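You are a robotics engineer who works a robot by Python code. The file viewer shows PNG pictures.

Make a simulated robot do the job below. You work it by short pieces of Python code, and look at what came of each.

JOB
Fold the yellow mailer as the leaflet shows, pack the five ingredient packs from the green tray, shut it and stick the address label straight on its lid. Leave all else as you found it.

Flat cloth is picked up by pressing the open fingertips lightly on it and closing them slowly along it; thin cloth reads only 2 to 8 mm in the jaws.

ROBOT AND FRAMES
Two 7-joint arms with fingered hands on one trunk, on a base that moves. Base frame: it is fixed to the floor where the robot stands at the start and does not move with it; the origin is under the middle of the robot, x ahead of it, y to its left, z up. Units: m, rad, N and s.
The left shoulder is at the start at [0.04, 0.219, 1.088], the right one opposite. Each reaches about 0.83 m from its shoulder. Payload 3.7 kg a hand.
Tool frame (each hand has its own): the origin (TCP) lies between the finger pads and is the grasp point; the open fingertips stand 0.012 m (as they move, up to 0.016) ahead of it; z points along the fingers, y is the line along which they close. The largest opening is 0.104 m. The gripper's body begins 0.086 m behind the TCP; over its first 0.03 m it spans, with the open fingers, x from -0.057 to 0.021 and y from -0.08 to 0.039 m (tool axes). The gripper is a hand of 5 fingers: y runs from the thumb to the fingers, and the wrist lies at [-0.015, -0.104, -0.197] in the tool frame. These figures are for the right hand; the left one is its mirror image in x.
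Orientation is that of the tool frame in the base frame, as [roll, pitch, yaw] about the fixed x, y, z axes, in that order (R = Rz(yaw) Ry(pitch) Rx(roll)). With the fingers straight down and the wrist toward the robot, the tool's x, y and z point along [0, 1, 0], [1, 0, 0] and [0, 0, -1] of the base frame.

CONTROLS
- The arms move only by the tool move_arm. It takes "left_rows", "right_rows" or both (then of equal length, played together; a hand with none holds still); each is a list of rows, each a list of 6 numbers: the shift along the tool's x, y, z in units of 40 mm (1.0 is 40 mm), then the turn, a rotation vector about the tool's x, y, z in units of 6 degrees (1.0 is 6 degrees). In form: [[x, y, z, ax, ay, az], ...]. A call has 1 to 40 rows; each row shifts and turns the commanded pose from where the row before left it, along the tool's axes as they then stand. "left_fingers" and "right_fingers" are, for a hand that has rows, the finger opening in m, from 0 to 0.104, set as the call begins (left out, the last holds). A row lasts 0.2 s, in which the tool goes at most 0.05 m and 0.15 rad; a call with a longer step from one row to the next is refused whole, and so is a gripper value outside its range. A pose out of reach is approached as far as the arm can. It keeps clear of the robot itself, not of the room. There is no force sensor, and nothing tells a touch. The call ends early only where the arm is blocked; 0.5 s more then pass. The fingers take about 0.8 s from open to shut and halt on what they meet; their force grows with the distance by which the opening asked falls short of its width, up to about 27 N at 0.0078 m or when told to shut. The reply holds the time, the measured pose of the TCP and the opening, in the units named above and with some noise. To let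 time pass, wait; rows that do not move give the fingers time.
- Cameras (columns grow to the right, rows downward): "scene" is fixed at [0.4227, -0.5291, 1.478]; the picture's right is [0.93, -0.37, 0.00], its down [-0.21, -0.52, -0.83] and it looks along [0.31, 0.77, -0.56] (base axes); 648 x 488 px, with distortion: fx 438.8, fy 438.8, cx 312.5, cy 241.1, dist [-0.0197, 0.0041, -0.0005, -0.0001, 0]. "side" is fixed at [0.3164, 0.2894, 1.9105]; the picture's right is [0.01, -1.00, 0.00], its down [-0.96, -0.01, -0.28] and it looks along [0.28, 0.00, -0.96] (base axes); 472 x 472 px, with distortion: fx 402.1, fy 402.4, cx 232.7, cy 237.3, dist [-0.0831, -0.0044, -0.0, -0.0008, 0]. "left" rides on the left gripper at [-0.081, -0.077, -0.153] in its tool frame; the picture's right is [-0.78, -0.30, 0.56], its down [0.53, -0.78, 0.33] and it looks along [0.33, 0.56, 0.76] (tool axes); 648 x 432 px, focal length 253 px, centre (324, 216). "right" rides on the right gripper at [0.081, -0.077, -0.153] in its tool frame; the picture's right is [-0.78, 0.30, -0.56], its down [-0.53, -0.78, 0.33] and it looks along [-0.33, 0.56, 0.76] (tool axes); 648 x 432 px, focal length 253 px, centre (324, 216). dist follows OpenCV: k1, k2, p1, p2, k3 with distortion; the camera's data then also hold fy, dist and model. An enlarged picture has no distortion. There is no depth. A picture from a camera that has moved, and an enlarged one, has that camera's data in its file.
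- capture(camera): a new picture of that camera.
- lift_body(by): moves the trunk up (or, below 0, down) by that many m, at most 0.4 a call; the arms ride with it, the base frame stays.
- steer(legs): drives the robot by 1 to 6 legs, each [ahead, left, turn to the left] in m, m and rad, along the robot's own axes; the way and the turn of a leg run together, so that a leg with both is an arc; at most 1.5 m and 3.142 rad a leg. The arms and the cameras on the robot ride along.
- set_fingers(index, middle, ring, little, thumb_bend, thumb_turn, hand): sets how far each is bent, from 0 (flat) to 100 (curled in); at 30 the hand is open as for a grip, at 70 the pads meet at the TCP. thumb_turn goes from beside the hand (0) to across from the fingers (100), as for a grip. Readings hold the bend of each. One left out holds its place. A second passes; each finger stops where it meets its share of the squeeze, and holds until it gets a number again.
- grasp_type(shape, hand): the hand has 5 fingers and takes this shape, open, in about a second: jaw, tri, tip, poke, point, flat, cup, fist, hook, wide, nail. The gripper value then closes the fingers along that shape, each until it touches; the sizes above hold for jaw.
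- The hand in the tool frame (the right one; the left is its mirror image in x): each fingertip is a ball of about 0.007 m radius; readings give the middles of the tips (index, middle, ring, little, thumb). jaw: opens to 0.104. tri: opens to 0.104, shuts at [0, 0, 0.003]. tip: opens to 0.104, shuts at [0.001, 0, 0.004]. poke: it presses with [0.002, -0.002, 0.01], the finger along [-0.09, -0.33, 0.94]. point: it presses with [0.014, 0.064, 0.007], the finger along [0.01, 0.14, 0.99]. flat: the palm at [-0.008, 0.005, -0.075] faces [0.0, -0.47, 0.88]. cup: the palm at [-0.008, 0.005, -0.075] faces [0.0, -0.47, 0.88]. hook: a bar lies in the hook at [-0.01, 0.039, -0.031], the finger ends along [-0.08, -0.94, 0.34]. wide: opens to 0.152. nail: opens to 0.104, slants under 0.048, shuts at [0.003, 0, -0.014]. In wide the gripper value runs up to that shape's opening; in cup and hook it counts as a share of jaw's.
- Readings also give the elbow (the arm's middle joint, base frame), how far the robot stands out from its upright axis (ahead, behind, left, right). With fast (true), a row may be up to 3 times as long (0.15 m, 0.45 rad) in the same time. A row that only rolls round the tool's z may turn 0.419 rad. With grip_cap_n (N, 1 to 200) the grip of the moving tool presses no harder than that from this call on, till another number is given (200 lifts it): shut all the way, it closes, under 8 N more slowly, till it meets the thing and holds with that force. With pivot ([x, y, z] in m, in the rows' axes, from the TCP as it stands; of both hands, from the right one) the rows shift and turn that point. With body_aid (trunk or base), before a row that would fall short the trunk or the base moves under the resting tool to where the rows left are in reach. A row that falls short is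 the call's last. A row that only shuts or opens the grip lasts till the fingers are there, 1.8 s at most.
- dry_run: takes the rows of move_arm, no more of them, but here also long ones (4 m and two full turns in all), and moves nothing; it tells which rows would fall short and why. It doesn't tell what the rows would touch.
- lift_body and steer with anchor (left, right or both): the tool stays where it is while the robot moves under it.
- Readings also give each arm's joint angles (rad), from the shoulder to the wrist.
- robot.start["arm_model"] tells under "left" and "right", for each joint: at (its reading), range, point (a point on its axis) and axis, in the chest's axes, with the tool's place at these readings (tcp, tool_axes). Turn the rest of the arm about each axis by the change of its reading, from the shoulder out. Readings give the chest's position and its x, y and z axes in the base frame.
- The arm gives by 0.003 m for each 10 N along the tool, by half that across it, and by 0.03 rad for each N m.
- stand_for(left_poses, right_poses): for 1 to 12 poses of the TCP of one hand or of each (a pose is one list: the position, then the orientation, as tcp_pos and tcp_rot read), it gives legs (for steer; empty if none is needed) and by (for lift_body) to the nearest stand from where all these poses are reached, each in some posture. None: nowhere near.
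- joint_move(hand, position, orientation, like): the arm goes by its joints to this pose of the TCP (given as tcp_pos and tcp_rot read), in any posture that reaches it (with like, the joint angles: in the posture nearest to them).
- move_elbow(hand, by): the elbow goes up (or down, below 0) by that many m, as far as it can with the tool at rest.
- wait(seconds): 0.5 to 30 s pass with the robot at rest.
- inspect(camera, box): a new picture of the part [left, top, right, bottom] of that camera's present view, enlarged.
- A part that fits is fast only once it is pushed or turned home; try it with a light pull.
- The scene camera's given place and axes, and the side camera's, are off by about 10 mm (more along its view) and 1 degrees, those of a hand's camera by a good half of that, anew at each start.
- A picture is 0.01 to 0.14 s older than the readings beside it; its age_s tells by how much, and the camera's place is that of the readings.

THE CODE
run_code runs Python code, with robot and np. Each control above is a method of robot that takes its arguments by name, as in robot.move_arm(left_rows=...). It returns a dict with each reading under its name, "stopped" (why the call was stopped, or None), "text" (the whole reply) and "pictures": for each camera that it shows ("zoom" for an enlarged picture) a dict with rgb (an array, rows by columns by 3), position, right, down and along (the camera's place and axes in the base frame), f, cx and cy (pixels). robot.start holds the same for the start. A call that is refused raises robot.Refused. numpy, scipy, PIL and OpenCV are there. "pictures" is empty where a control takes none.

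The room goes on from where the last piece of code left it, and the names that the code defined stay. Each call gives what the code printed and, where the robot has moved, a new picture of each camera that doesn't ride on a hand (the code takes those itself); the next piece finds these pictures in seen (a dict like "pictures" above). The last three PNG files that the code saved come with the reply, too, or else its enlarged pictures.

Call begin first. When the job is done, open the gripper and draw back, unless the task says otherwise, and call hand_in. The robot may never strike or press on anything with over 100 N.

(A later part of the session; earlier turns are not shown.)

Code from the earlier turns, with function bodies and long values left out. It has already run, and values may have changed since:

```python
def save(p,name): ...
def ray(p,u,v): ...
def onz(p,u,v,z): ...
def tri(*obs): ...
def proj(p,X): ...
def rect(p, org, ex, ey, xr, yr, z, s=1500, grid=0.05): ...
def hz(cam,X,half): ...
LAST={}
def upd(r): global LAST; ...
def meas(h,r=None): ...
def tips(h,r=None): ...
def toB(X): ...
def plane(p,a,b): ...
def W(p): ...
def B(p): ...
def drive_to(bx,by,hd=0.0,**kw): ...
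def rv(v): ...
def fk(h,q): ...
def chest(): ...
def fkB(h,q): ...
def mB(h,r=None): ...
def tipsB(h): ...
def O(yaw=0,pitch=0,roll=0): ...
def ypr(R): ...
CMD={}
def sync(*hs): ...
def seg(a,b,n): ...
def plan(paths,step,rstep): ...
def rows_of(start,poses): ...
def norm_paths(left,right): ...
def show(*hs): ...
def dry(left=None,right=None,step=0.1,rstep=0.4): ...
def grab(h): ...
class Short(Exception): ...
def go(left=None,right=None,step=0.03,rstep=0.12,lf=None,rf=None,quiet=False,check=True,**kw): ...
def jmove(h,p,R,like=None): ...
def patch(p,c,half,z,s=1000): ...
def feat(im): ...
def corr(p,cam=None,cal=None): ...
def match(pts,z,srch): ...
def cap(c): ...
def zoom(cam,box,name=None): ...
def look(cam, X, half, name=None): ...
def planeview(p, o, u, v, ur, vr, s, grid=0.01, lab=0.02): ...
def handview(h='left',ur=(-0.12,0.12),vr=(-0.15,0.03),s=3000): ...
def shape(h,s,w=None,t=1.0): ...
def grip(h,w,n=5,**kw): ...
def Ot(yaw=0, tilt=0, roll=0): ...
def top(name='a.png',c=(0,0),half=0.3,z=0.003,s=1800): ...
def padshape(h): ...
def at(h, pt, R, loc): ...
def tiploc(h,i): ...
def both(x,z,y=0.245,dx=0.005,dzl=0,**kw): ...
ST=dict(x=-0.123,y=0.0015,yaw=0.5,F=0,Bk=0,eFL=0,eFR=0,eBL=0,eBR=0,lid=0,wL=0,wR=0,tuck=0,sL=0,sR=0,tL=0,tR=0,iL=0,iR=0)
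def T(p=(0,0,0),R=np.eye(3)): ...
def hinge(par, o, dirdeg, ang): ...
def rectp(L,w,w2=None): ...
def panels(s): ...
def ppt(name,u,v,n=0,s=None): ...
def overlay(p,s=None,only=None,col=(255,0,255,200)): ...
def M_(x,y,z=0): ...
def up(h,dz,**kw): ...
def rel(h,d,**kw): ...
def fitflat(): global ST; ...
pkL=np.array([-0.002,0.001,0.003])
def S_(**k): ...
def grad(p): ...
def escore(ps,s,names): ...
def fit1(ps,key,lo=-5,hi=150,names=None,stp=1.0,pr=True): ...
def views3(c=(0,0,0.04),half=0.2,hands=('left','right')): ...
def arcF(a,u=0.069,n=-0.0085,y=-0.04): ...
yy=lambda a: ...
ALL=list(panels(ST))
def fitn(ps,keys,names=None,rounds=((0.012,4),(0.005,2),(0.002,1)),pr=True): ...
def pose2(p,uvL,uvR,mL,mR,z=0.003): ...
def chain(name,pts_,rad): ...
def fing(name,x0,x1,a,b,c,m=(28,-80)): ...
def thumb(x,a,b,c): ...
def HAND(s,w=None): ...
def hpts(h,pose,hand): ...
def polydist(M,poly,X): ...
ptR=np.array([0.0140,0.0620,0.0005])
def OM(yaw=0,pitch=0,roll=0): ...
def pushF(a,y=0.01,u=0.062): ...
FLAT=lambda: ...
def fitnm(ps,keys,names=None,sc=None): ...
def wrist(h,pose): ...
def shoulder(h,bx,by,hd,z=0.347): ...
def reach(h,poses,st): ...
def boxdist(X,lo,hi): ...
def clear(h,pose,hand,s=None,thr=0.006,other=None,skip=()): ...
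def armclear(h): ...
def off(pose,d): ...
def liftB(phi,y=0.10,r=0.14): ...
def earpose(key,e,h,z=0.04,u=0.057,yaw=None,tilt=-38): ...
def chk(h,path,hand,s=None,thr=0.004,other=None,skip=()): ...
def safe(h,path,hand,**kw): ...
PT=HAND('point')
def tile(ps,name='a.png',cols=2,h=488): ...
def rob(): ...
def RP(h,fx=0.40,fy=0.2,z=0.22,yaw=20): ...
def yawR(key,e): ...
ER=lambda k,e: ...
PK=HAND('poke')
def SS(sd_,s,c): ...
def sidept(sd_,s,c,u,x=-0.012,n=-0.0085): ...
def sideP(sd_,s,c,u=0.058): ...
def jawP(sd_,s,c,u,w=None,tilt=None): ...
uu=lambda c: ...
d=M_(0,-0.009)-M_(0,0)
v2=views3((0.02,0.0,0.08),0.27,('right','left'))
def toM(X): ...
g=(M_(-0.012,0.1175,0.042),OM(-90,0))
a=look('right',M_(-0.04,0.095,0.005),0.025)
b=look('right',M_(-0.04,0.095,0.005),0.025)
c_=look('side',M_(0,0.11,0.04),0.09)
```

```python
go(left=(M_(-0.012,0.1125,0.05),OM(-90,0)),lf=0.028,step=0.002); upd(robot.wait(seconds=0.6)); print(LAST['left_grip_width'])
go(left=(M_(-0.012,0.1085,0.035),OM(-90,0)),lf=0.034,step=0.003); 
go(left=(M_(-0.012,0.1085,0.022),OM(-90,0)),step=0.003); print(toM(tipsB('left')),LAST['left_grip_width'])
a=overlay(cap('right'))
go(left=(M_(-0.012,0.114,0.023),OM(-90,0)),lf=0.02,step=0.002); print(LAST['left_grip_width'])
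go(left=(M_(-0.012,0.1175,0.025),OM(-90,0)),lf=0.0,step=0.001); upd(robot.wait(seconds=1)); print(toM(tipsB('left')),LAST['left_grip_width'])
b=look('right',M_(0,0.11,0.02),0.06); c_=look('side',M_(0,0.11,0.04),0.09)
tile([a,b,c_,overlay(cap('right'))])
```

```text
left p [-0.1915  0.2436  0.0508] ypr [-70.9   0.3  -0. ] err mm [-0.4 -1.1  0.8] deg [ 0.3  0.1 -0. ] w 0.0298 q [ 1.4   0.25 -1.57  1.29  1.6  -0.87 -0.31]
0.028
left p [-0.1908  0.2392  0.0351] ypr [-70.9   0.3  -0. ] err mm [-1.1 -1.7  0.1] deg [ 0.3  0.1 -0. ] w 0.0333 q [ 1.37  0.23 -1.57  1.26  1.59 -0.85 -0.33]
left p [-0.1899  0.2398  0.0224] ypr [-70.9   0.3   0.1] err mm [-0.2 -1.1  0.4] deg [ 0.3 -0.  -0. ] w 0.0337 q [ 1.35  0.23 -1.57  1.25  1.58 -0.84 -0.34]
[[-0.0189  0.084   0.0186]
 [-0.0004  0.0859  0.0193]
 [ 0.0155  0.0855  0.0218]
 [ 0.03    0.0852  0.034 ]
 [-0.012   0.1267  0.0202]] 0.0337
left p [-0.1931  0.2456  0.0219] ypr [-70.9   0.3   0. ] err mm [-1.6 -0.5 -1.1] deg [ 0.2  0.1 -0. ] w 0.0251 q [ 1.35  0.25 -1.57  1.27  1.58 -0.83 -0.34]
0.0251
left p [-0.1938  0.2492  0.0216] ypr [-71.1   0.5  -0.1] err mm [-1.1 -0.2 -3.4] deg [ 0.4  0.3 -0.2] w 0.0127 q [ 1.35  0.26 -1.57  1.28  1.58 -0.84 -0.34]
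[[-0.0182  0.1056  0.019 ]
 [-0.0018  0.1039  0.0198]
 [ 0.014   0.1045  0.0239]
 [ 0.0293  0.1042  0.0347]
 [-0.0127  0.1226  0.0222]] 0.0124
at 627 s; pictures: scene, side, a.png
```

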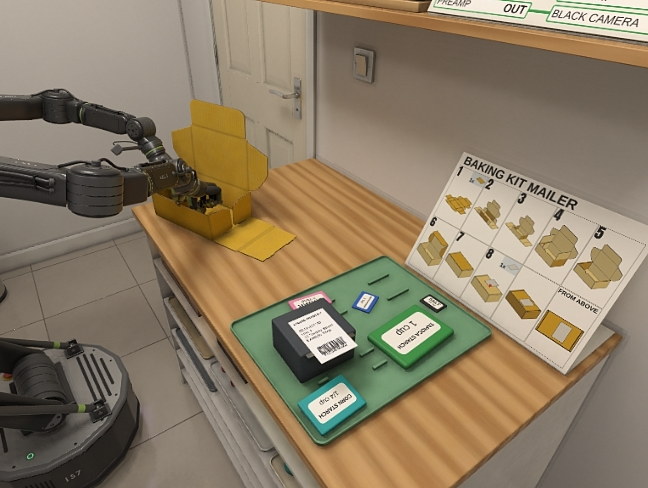

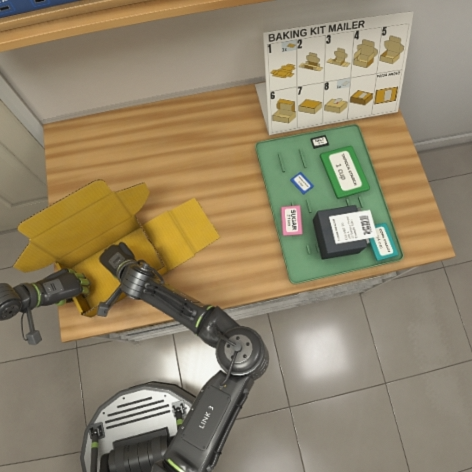

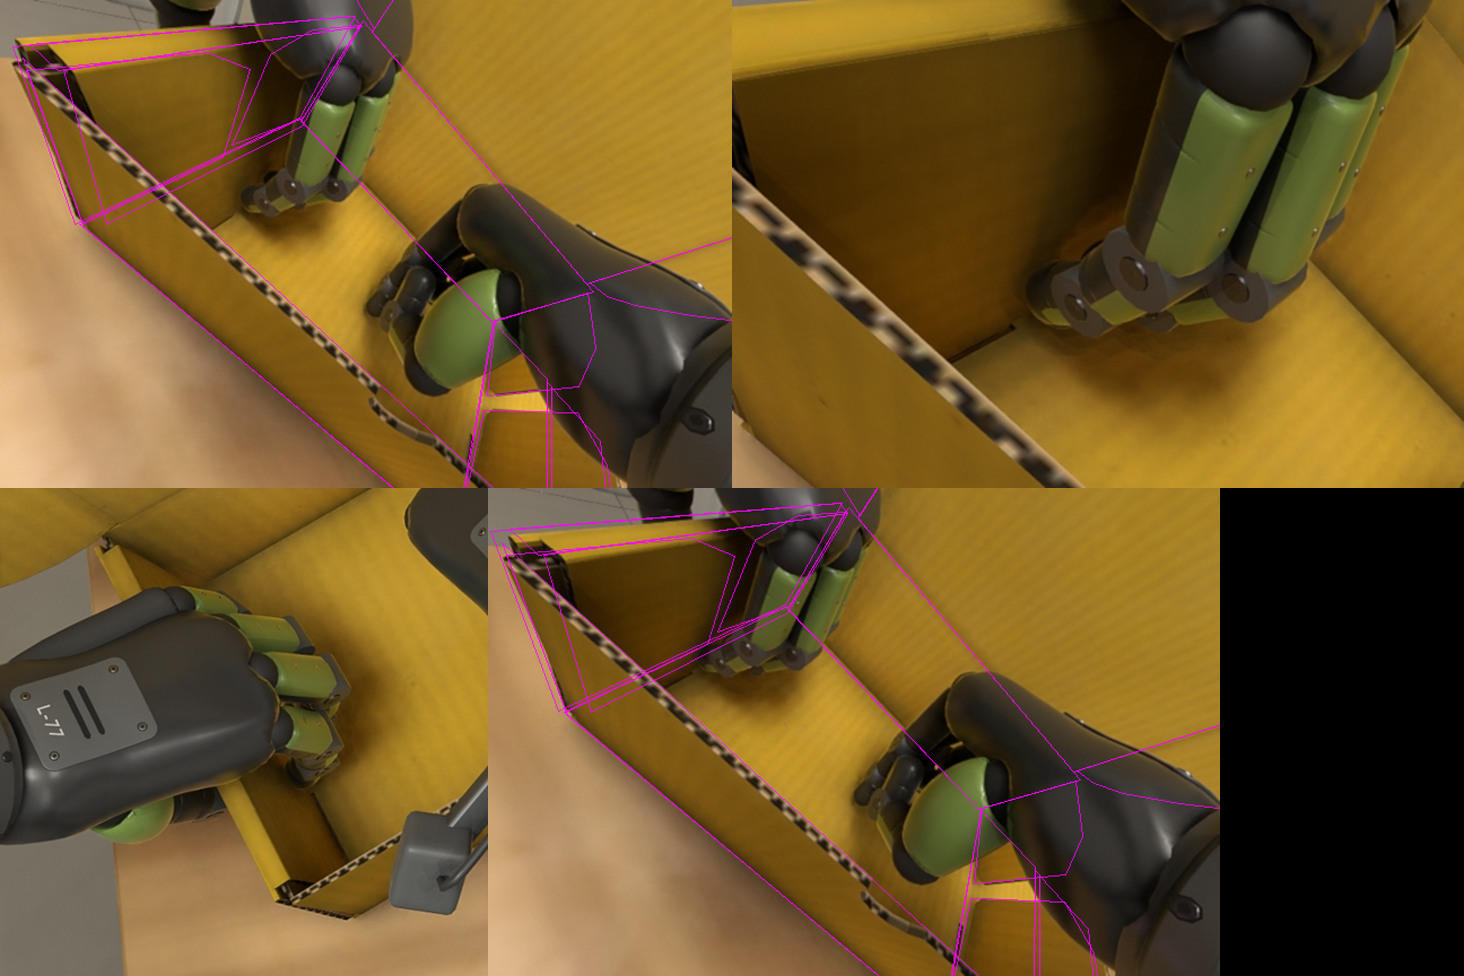

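```python
v2=views3((0.02,0.0,0.08),0.27,('right',))
fitnm(v2,['x','y','yaw','Bk','F','lid'],[n for n in ALL if n not in('sL','tL','iL','eFL','eBL')])
def floorview(p,xr,yr,z=0.003,s=8000):
    Rm=rv([0,0,np.radians(ST['yaw'])])
    im,d=planeview(p,M_(0,0,z),Rm@[0,-1,0],Rm@[-1,0,0],(-yr[1],-yr[0]),(-xr[1],-xr[0]),s,0.005,0.01); return np.array(im)
a=look('right',M_(-0.02,0.11,0.003),0.035); b=look('side',M_(-0.04,0.11,0.003),0.05)
tile([floorview(a,(-0.075,0.01),(0.08,0.135)),floorview(b,(-0.075,0.01),(0.08,0.135)),a],cols=3,h=680)
print(toM(tipsB('left')))
```

```text
{'x': -0.1417, 'y': 0.141, 'yaw': 19.4, 'Bk': 85.9, 'F': 89.0, 'lid': -0.0} 8246
[[-0.0183  0.1073  0.019 ]
 [-0.0019  0.1055  0.0198]
 [ 0.0139  0.106   0.0239]
 [ 0.0292  0.1056  0.0347]
 [-0.0128  0.1242  0.0222]]
at 627 s; pictures: a.png
```

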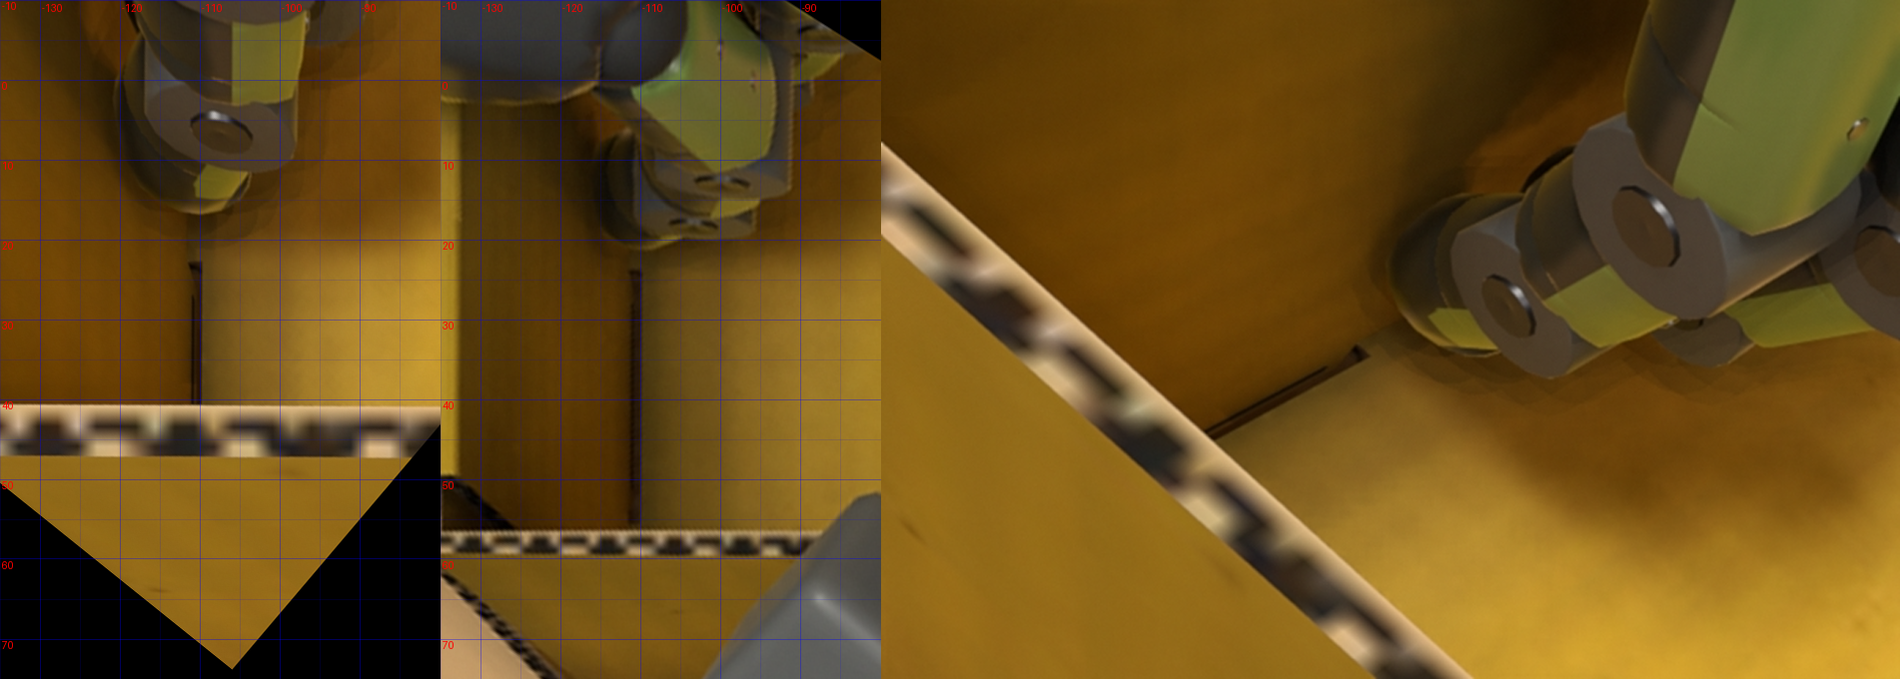

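```python
go(left=(M_(-0.012,0.117,0.018),OM(-90,0)),step=0.002)
go(left=(M_(-0.012,0.117,0.022),OM(-90,0)),step=0.002,quiet=True)
grip('left',0.04,n=5)
go(left=(M_(-0.012,0.117,0.125),OM(-90,0)),step=0.02,quiet=True)
go(left=(M_(-0.05,0.2,0.16),OM(-80,0)),quiet=True); sync('left')
v=views3((0.0,0.1,0.05),0.11,('right','left'))
a=look('right',M_(0.0,0.11,0.01),0.05)
tile([overlay(v[0]),a,overlay(v[2]),overlay(v[3])])
```

```text
left p [-0.1933  0.2491  0.0214] ypr [-70.5   0.    0.1] err mm [-1.4  1.7  3.4] deg [ 0.1 -0.   0.1] w 0.012 q [ 1.34  0.25 -1.57  1.27  1.57 -0.83 -0.33]
at 634 s; pictures: scene, side, a.png
```

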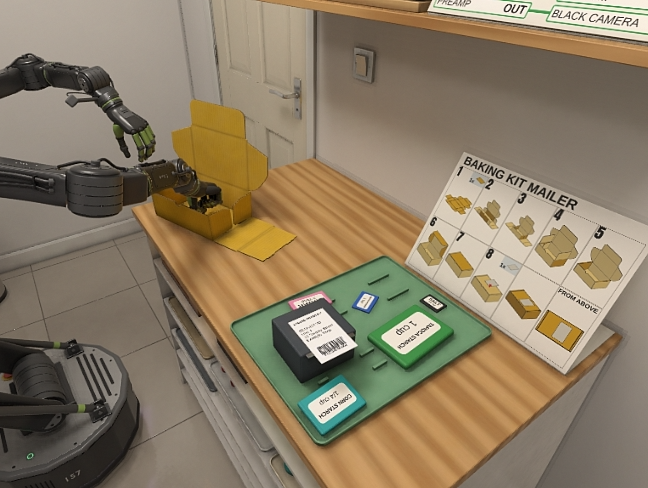

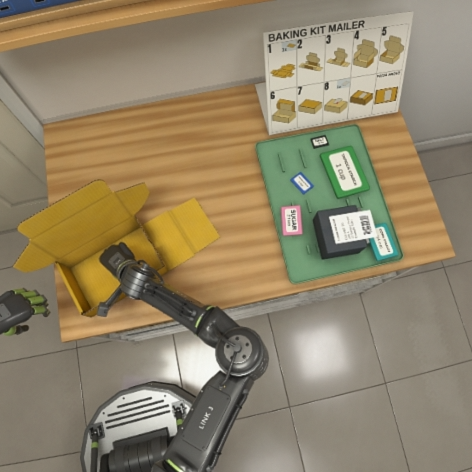

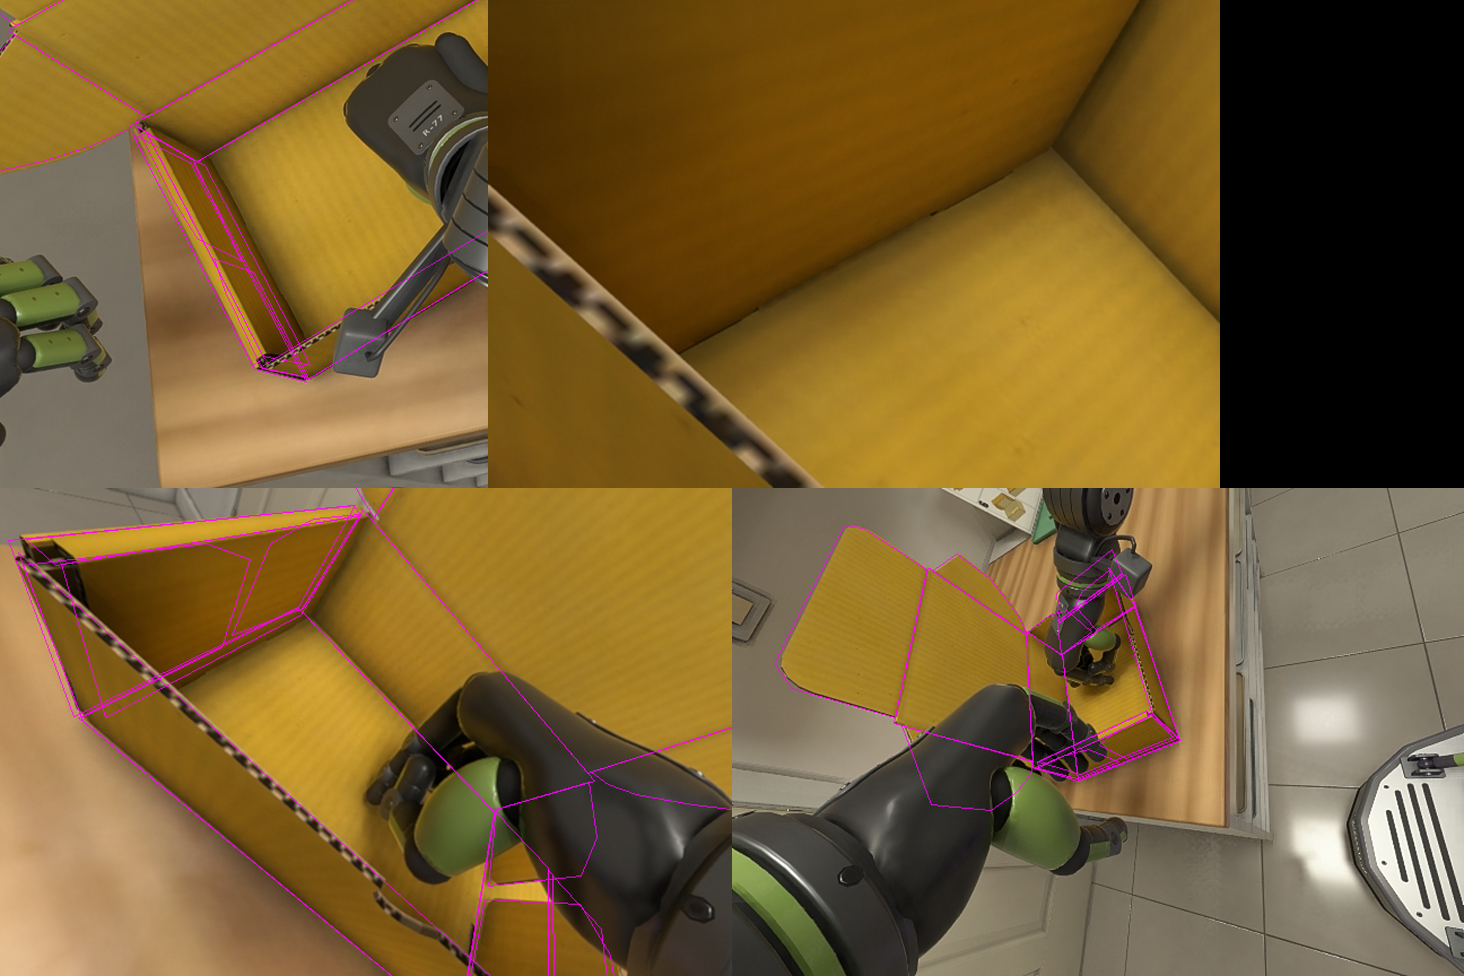

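```python
go(right=[off(CMD['right'],(0,0,0.03)),off(CMD['right'],(-0.01,0,0.14))],quiet=True); sync('right')
go(right=([-0.33,-0.15,0.2],O(25,0)),quiet=True)
drive_to(-0.74,0.16,np.radians(0)); sync()
shape('left','tri',0.045,t=1.5); print(LAST['left_fingertips'])
g=(M_(-0.077,0.035,0.062),OM(0,0))
TRI=HAND('tri',0.045)
safe('left',[off(g,(0,0,0.09)),g],TRI,thr=0.002,step=0.02)
grip('left',0.0,n=6,grip_cap_n=20); print(LAST['left_grip_width'],LAST['left_fingertips'])
s0_=dict(ST); path=[]
for k in np.linspace(0,1,10)[1:]:
    ST.update(x=s0_['x']+(-0.168-s0_['x'])*k,y=s0_['y']+(0.10-s0_['y'])*k,yaw=s0_['yaw']+(-35-s0_['yaw'])*k); path.append((M_(-0.077,0.035,0.063),OM(0,0)))
go(left=path,step=0.006,rstep=0.035)
grip('left',0.045,n=4); go(left=off(CMD['left'],(0,0,0.08)),quiet=True); sync('left')
go(left=([-0.36,0.33,0.2],O(-35,0)),quiet=True)
v2=views3((0.02,-0.05,0.08),0.27,())
fitn(v2,['x','y','yaw']); fitnm(v2,['x','y','yaw','Bk','F','lid'])
tile([overlay(p) for p in v2],h=650)
```

```text
robot at [-0.7389  0.1562] -0.28311695611582294
[[-0.0082, 0.0303, 0.0037], [0.0087, 0.0302, 0.0043], [0.0249, -0.0069, -0.0554], [0.0375, -0.0078, -0.0626], [-0.0001, -0.0311, 0.0025]]
left p [-0.2274  0.1502  0.0623] ypr [19.4  0.1 -0.3] err mm [-1.4  1.8  0.3] deg [-0.4  0.  -0. ] w 0.0456 q [ 1.58  0.19 -1.76  1.64  0.94 -1.54  1.86]
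0.0001 [[-0.0095, 0.0054, 0.003], [0.0069, 0.0046, 0.0045], [0.0254, -0.0058, -0.0637], [0.0359, -0.0072, -0.0698], [0.0005, -0.0071, 0.0016]]
left p [-0.2113  0.1748  0.0643] ypr [-34.9  -0.3  -0.1] err mm [-0.3  2.   1.3] deg [-0.2 -0.2  0.1] w 0.0001 q [ 1.63  0.48 -1.84  1.7   1.12 -0.82  0.83]
{'x': -0.1763, 'y': 0.115, 'yaw': -36.5}
{'x': -0.1557, 'y': 0.1039, 'yaw': -26.7, 'Bk': 110.9, 'F': 86.4, 'lid': -33.5} 7091
at 666 s; pictures: scene, side, a.png
```

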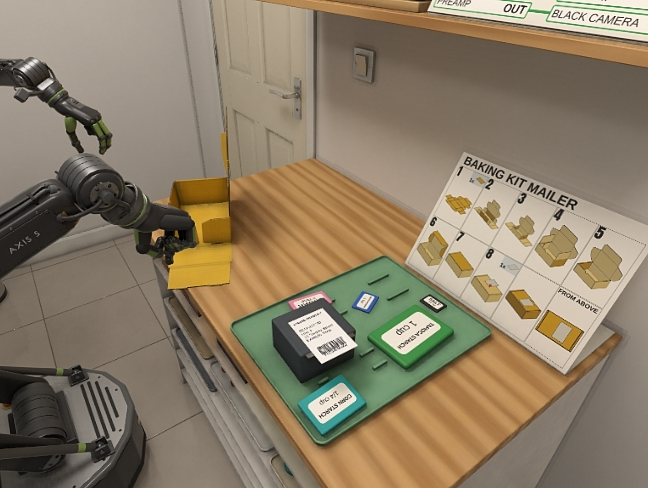

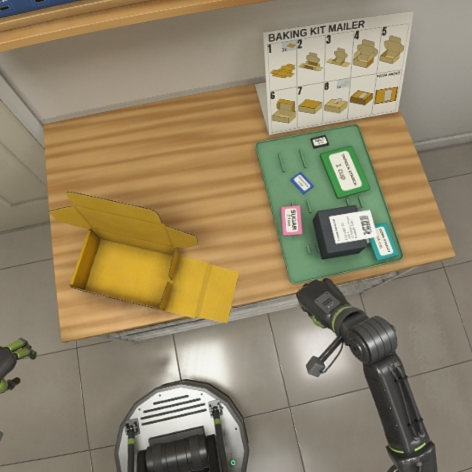

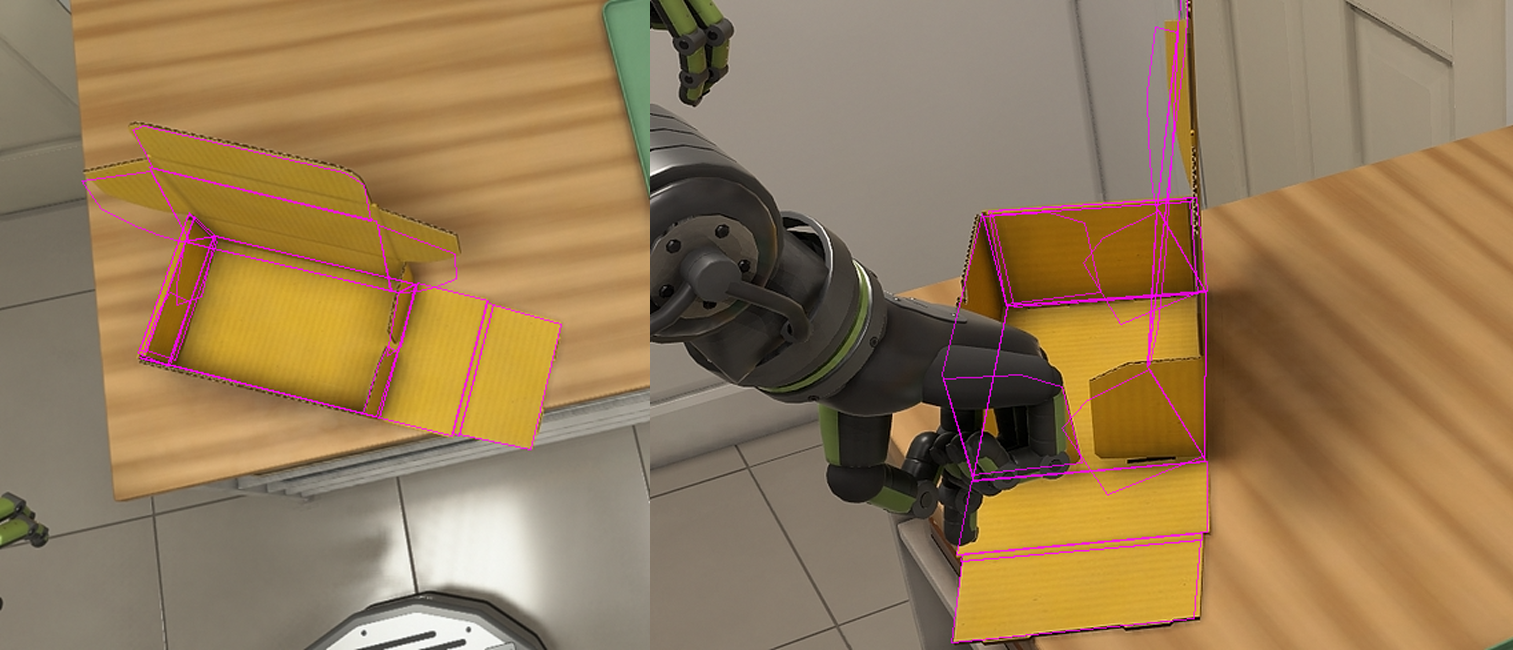

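```python
ST.update(Bk=86,lid=0); fitnm(v2,['x','y','yaw'],['base','F','sR','iR','tR','sL']); fitn(v2,['Bk','lid','F','eFR','eBR'],rounds=((0,1.5),(0,0.7)))
def sideP(sd_,s,c,u=0.06):
    h='right'; x=np.interp(s,[10,50],[-0.054,-0.012]); yw=np.interp(s,[8,45],[40,83]); u=np.interp(s,[10,50],[0.065,0.058])
    return at(h,sidept(sd_,s,c,u,x),OM(yw,np.interp(s+c,[40,100,180],[-52,-42,-12])),ptR)
pinL=at('left',M_(-0.003,0.015,0.001),OM(-15,-5),pkL)
print(clear('left',pinL,PK,skip=('idxT','idx2'),thr=0.01))
for s,c in [(-14,0),(-5,0),(0,0),(5,2),(10,3),(15,4),(20,5),(30,8),(45,10),(70,10),(90,10),(90,30),(90,60),(90,90)]:
    print(s,c,clear('right',sideP('R',s,c),PT,SS('R',max(s,0),c),other=(pinL,PK),thr=0.008),'|',clear('left',pinL,PK,SS('R',max(s,0),c),skip=('idxT','idx2','idx1'),thr=0.01))
print(wrist('right',sideP('R',-14,0)),wrist('right',sideP('R',45,10)),wrist('right',sideP('R',90,90)),wrist('left',pinL))
tile([overlay(p) for p in v2],h=500)
```

```text
{'x': -0.1559, 'y': 0.1025, 'yaw': -26.6} 4385
{'Bk': 88.0, 'lid': -1.5, 'F': 86.0, 'eFR': 86.6, 'eBR': 95.7}

-14 0  | 
-5 0 idx1/iR:2 | 
0 0 idx1/iR:-8 | 
5 2 idx1/iR:-7 | 
10 3 idx2/iR:-5 | 
15 4 idx2/iR:-3 | 
20 5 idx2/iR:-1 | 
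30 8 idxT/iR:0 | 
45 10 idxT/iR:0 | 
70 10 idxT/iR:0 | 
90 10 idxT/iR:0 | 
90 30 idxT/iR:0 | 
90 60 idxT/iR:0 | 
90 90 idxT/iR:0 | 
[-0.5681 -0.2003 -0.053 ] [-0.3899 -0.3201  0.1099] [-0.2802 -0.1277  0.2497] [-0.2318  0.211   0.1911]
at 666 s; pictures: a.png
```

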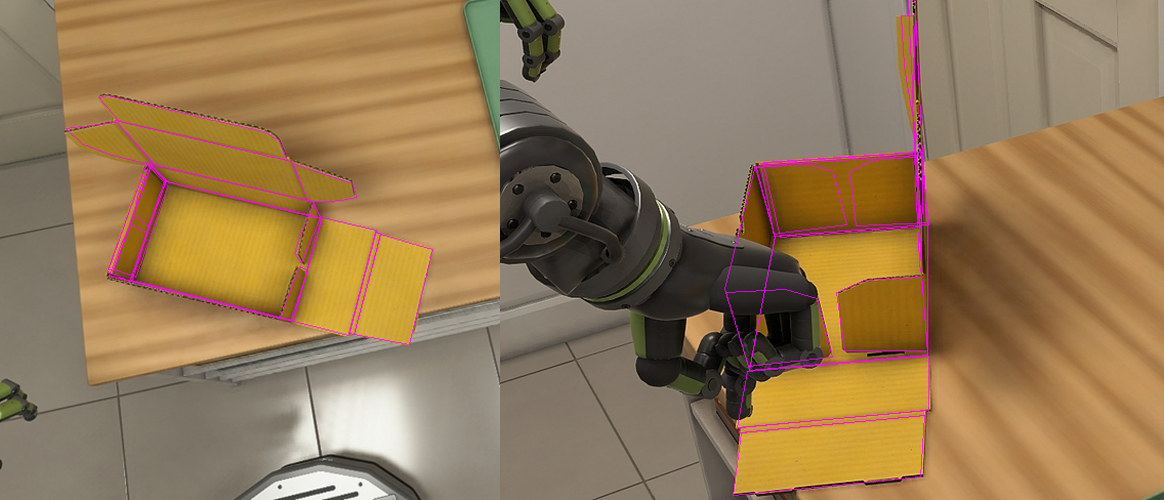

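```python
drive_to(-0.775,0.12,np.radians(-14)); sync()
shape('left','poke',t=0); shape('right','point',t=1.5)
safe('left',[off(pinL,(0,0,0.13)),off(pinL,(0,0,0.02))],PK,skip=('idxT','idx2'),quiet=True)
go(left=pinL,step=0.006); armclear('left')
p0=sideP('R',-14,0); back=np.array([-0.05,-0.012,0])
safe('right',[(p0[0]+back+[0,0,0.15],p0[1]),(p0[0]+back,p0[1]),p0],PT); armclear('right')
v=views3((0.0,-0.15,0.03),0.17,('right','left'))
tile([overlay(p) for p in v])
```

```text
robot at [-0.7787  0.119 ] -13.57573780315092
left p [-0.1494  0.1185  0.0125] ypr [-41.7  -5.5  -0.1] err mm [ 2.1 -1.1  8.6] deg [-0.4 -0.4 -0.1] w 0.0 q [ 1.48  0.68 -1.82  1.44  1.16 -0.57  0.54]
left elbow [-0.394  0.437  0.291] wrist [-0.232  0.21   0.2  ] {}
right p [-0.356  -0.1364 -0.0926] ypr [ 13.9 -52.   -0.6] err mm [ 2.3 -1.5 -0.3] deg [-0.3 -0.1  0. ] w 0.0 q [ 0.91  0.82 -2.05  1.64 -1.36 -1.07  2.53]
right elbow [-0.673 -0.361  0.169] wrist [-0.566 -0.203 -0.054] {}
at 683 s; pictures: scene, side, a.png
```

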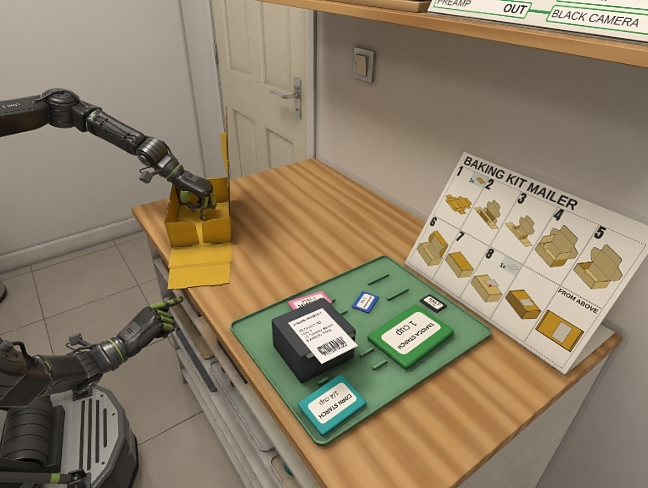

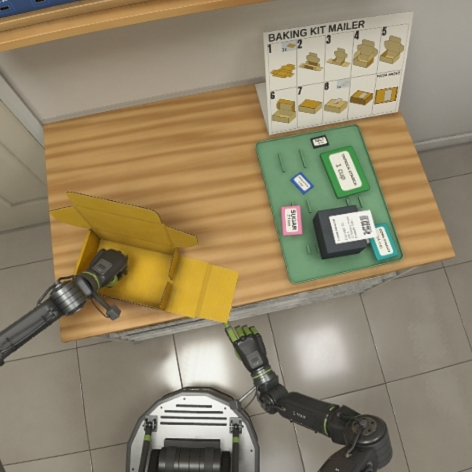

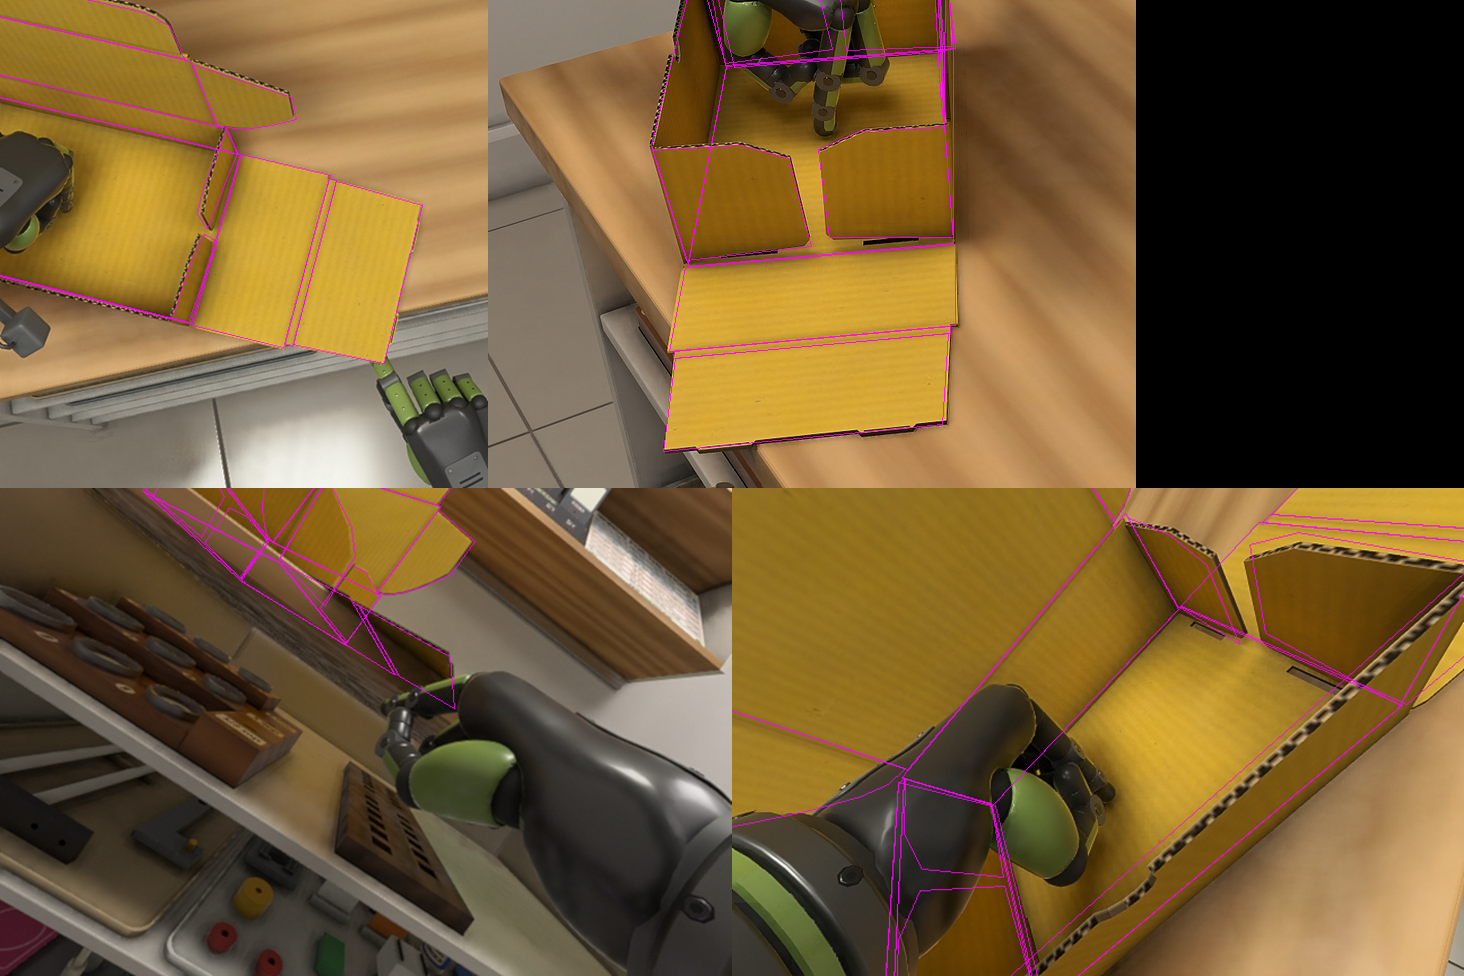

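```python
pathA=[sideP('R',s,np.interp(s,[0,40],[0,10])) for s in range(-10,91,5)]
dry(right=pathA[::2]+[sideP('R',90,c) for c in range(20,91,10)])
go(right=pathA[:12],step=0.012); armclear('right')
ST.update(SS('R',45,10))
v=views3((0.0,-0.15,0.05),0.17,('left',))
tile([overlay(p) for p in v],cols=3)
```

```text
right hand would fall short: row 5, 6, 7, 8, 9, 10, 11, 12, 13, 14, 15, 16, 17, 18, 19 (row 5: joint 3, 7 at its end (1 is at the shoulder); short by 0.014 m and 0.087 rad; another posture of the arm reaches the last pose; with body_aid the robot looks for a place from which the rows are in reach)
right fingertips at the last pose, as now bent (base frame): [[0.505, 0.528, 0.906], [0.5, 0.448, 0.952], [0.514, 0.439, 0.956], [0.525, 0.434, 0.96], [0.49, 0.497, 0.93]]
Traceback (most recent call last):
  File "code81", line 4, in <module>
    go(right=pathA[:12],step=0.012); armclear('right')
    ~~^^^^^^^^^^^^^^^^^^^^^^^^^^^^^
  File "code15", line 10, in go
    if bad or 'every row is in reach' not in r['text']: raise Short('NOT MOVED (%d rows) '%len(idx)+' | '.join(bad)+('' if bad else r['text']))
                                                        ^^^^^^^^^^^^^^^^^^^^^^^^^^^^^^^^^^^^^^^^^^^^^^^^^^^^^^^^^^^^^^^^^^^^^^^^^^^^^^^^^^^^^^^
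Short: NOT MOVED (23 rows) right hand would fall short: row 16, 17, 18, 19, 20, 21, 22, 23 (row 16: joint 3, 7 at its end (1 is at the shoulder); short by 0.006 m and 0.035 rad; another posture of the arm reaches the last pose; with body_aid the robot looks for a place from which the rows are in reach)
at 683 s; pictures: scene, side
```

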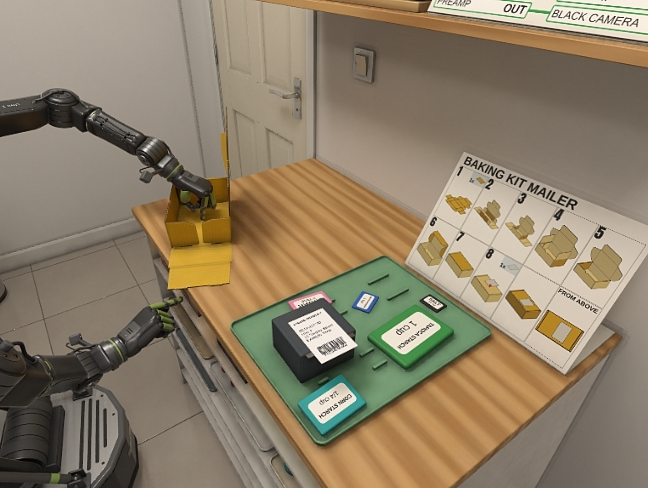

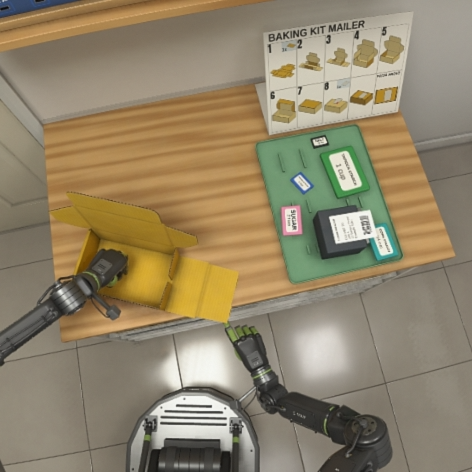

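```python
def sideP(sd_,s,c,u=0.06):
    x=np.interp(s,[10,50],[-0.054,-0.02]); yw=np.interp(s+c,[60,150],[40,70]); u=np.interp(s,[10,50],[0.065,0.058])
    return at('right',sidept(sd_,s,c,u,x),OM(yw,np.interp(s+c,[25,70,110,180],[-52,-35,-25,-8])),ptR)
for s,c in [(10,3),(20,5),(30,8),(45,10),(60,10),(70,10),(90,10),(90,30),(90,60),(90,90)]:
    print(s,c,clear('right',sideP('R',s,c),PT,SS('R',max(s,0),c),other=(pinL,PK),thr=0.006))
pathA=[sideP('R',s,np.interp(s,[0,40],[0,10])) for s in range(-10,91,5)]
dry(right=pathA[::2]+[sideP('R',90,c) for c in range(20,91,10)]);
```

```text
10 3 idx1/iR:-5
20 5 idx1/iR:-3
30 8 idx2/iR:-1
45 10 idxT/iR:0
60 10 idxT/iR:0
70 10 idxT/iR:0
90 10 idxT/iR:0
90 30 idxT/iR:0
90 60 idxT/iR:0
90 90 idxT/iR:0
every row is in reach
right fingertips at the last pose, as now bent (base frame): [[0.497, 0.529, 0.906], [0.475, 0.456, 0.958], [0.487, 0.444, 0.961], [0.496, 0.437, 0.965], [0.475, 0.504, 0.932]]
at 683 s; pictures: scene, side
```

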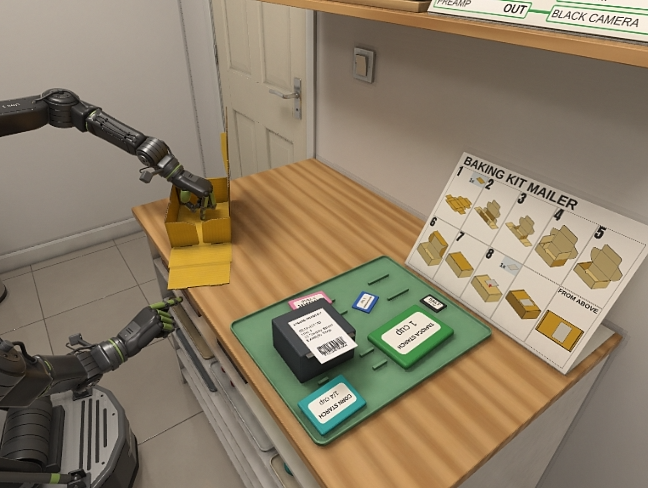

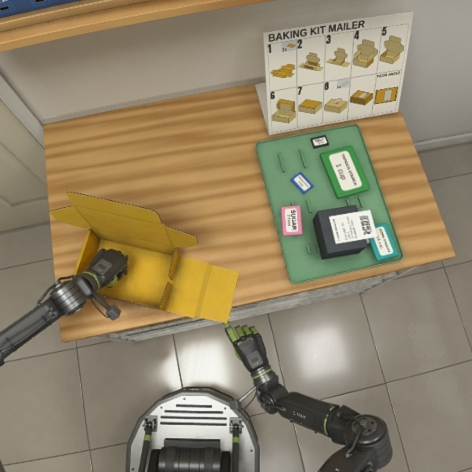

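```python
go(right=pathA[:13],step=0.012); armclear('right')
ST.update(SS('R',50,10)); i1=[overlay(look('scene',M_(0,-0.15,0.06),0.13))]
go(right=pathA[13:],step=0.012); armclear('right')
ST.update(SS('R',90,10))
v=views3((0.0,-0.1,0.07),0.15,('left',))
tile(i1+[overlay(p) for p in v])
```

```text
right p [-0.3125 -0.1033  0.0775] ypr [ 13.7 -38.9  -0.4] err mm [0.8 0.5 0.3] deg [-0.3 -0.2  0. ] w 0.096 q [ 1.44  0.94 -2.01  2.14 -0.43 -0.79  1.89]
right elbow [-0.657 -0.39   0.286] wrist [-0.509 -0.167  0.164] {}
right p [-0.2668 -0.0319  0.1195] ypr [ 26.8 -27.5  -0.4] err mm [ 2.9 -0.5 -0.3] deg [-0.3 -0.1 -0.1] w 0.0001 q [ 1.82  0.65 -2.14  1.96  0.13 -0.49  1.7 ]
right elbow [-0.585 -0.34   0.374] wrist [-0.427 -0.128  0.247] {}
at 692 s; pictures: scene, side, a.png
```

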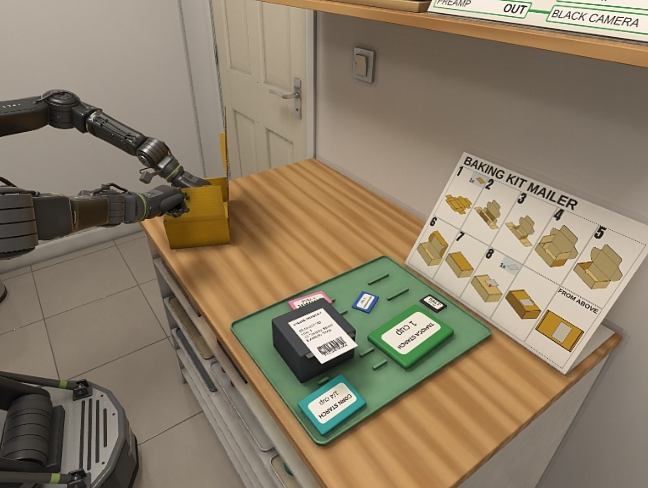

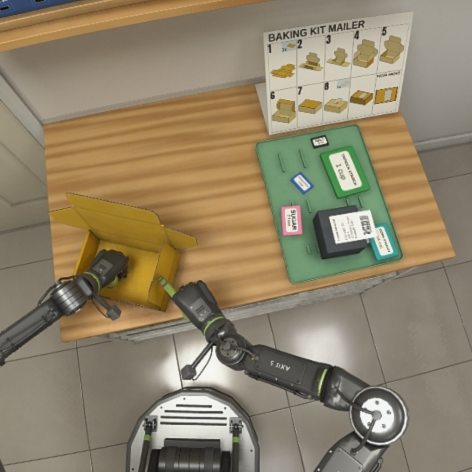

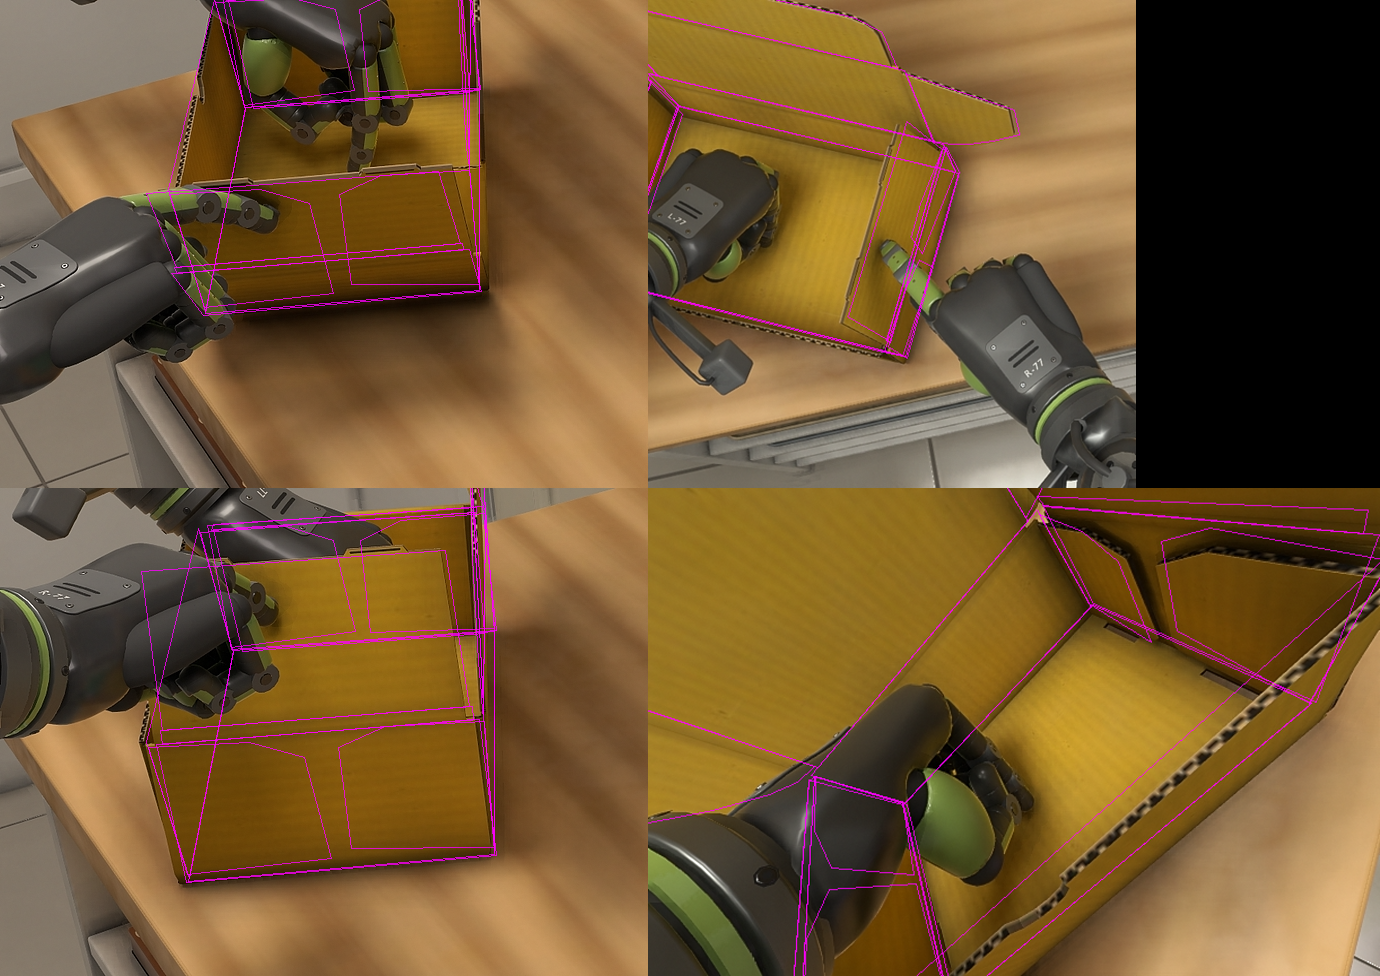

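```python
FIXP=['base','F','sL','Bk','lid','tuck','wL','wR']
v2=views3((0.02,0.0,0.08),0.25,('left',)); fitnm(v2,['x','y','yaw','Bk','F','lid'],FIXP+['sR'])
go(right=[sideP('R',90,c) for c in range(15,91,5)],step=0.008)
ST.update(SS('R',90,88))
v=views3((0.0,-0.08,0.07),0.14,('left','right')); i1=[overlay(p) for p in (v[0],v[2])]
go(right=[sideP('R',90,c) for c in range(80,29,-10)]+[sideP('R',s,30) for s in range(80,44,-10)],step=0.015)
go(right=off(CMD['right'],(0,-0.05,0.03)),quiet=True)
ST.update(SS('R',62,47))
v=views3((0.0,-0.08,0.07),0.2,('left',))
fitn(v,['sR','tR'],rounds=((0,4),(0,2),(0,1))); fitnm(v,['x','y','yaw','Bk','F','sR','tR'])
tile(i1+[overlay(p) for p in v[:2]])
```

```text
{'x': -0.159, 'y': 0.1065, 'yaw': -26.6, 'Bk': 86.6, 'F': 86.5, 'lid': -0.4} 6269
right p [-0.2348  0.0145  0.0823] ypr [43.3 -8.2 -0.1] err mm [ 2.1  1.6 -0.6] deg [ 0.  -0.2 -0.1] w 0.0001 q [ 2.05  0.12 -2.57  1.5   0.46  0.13  1.74]
right p [-0.3053 -0.0877  0.0924] ypr [ 20.4 -32.5  -0.2] err mm [ 2.3  0.5 -0.8] deg [-0.2 -0.1  0.2] w 0.0001 q [ 1.66  0.9  -2.1   2.12 -0.17 -0.61  1.79]
{'sR': 64.7, 'tR': 45.7}
{'x': -0.1587, 'y': 0.1066, 'yaw': -26.5, 'Bk': 86.6, 'F': 86.7, 'sR': 64.7, 'tR': 45.9} 7886
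at 700 s; pictures: scene, side, a.png
```

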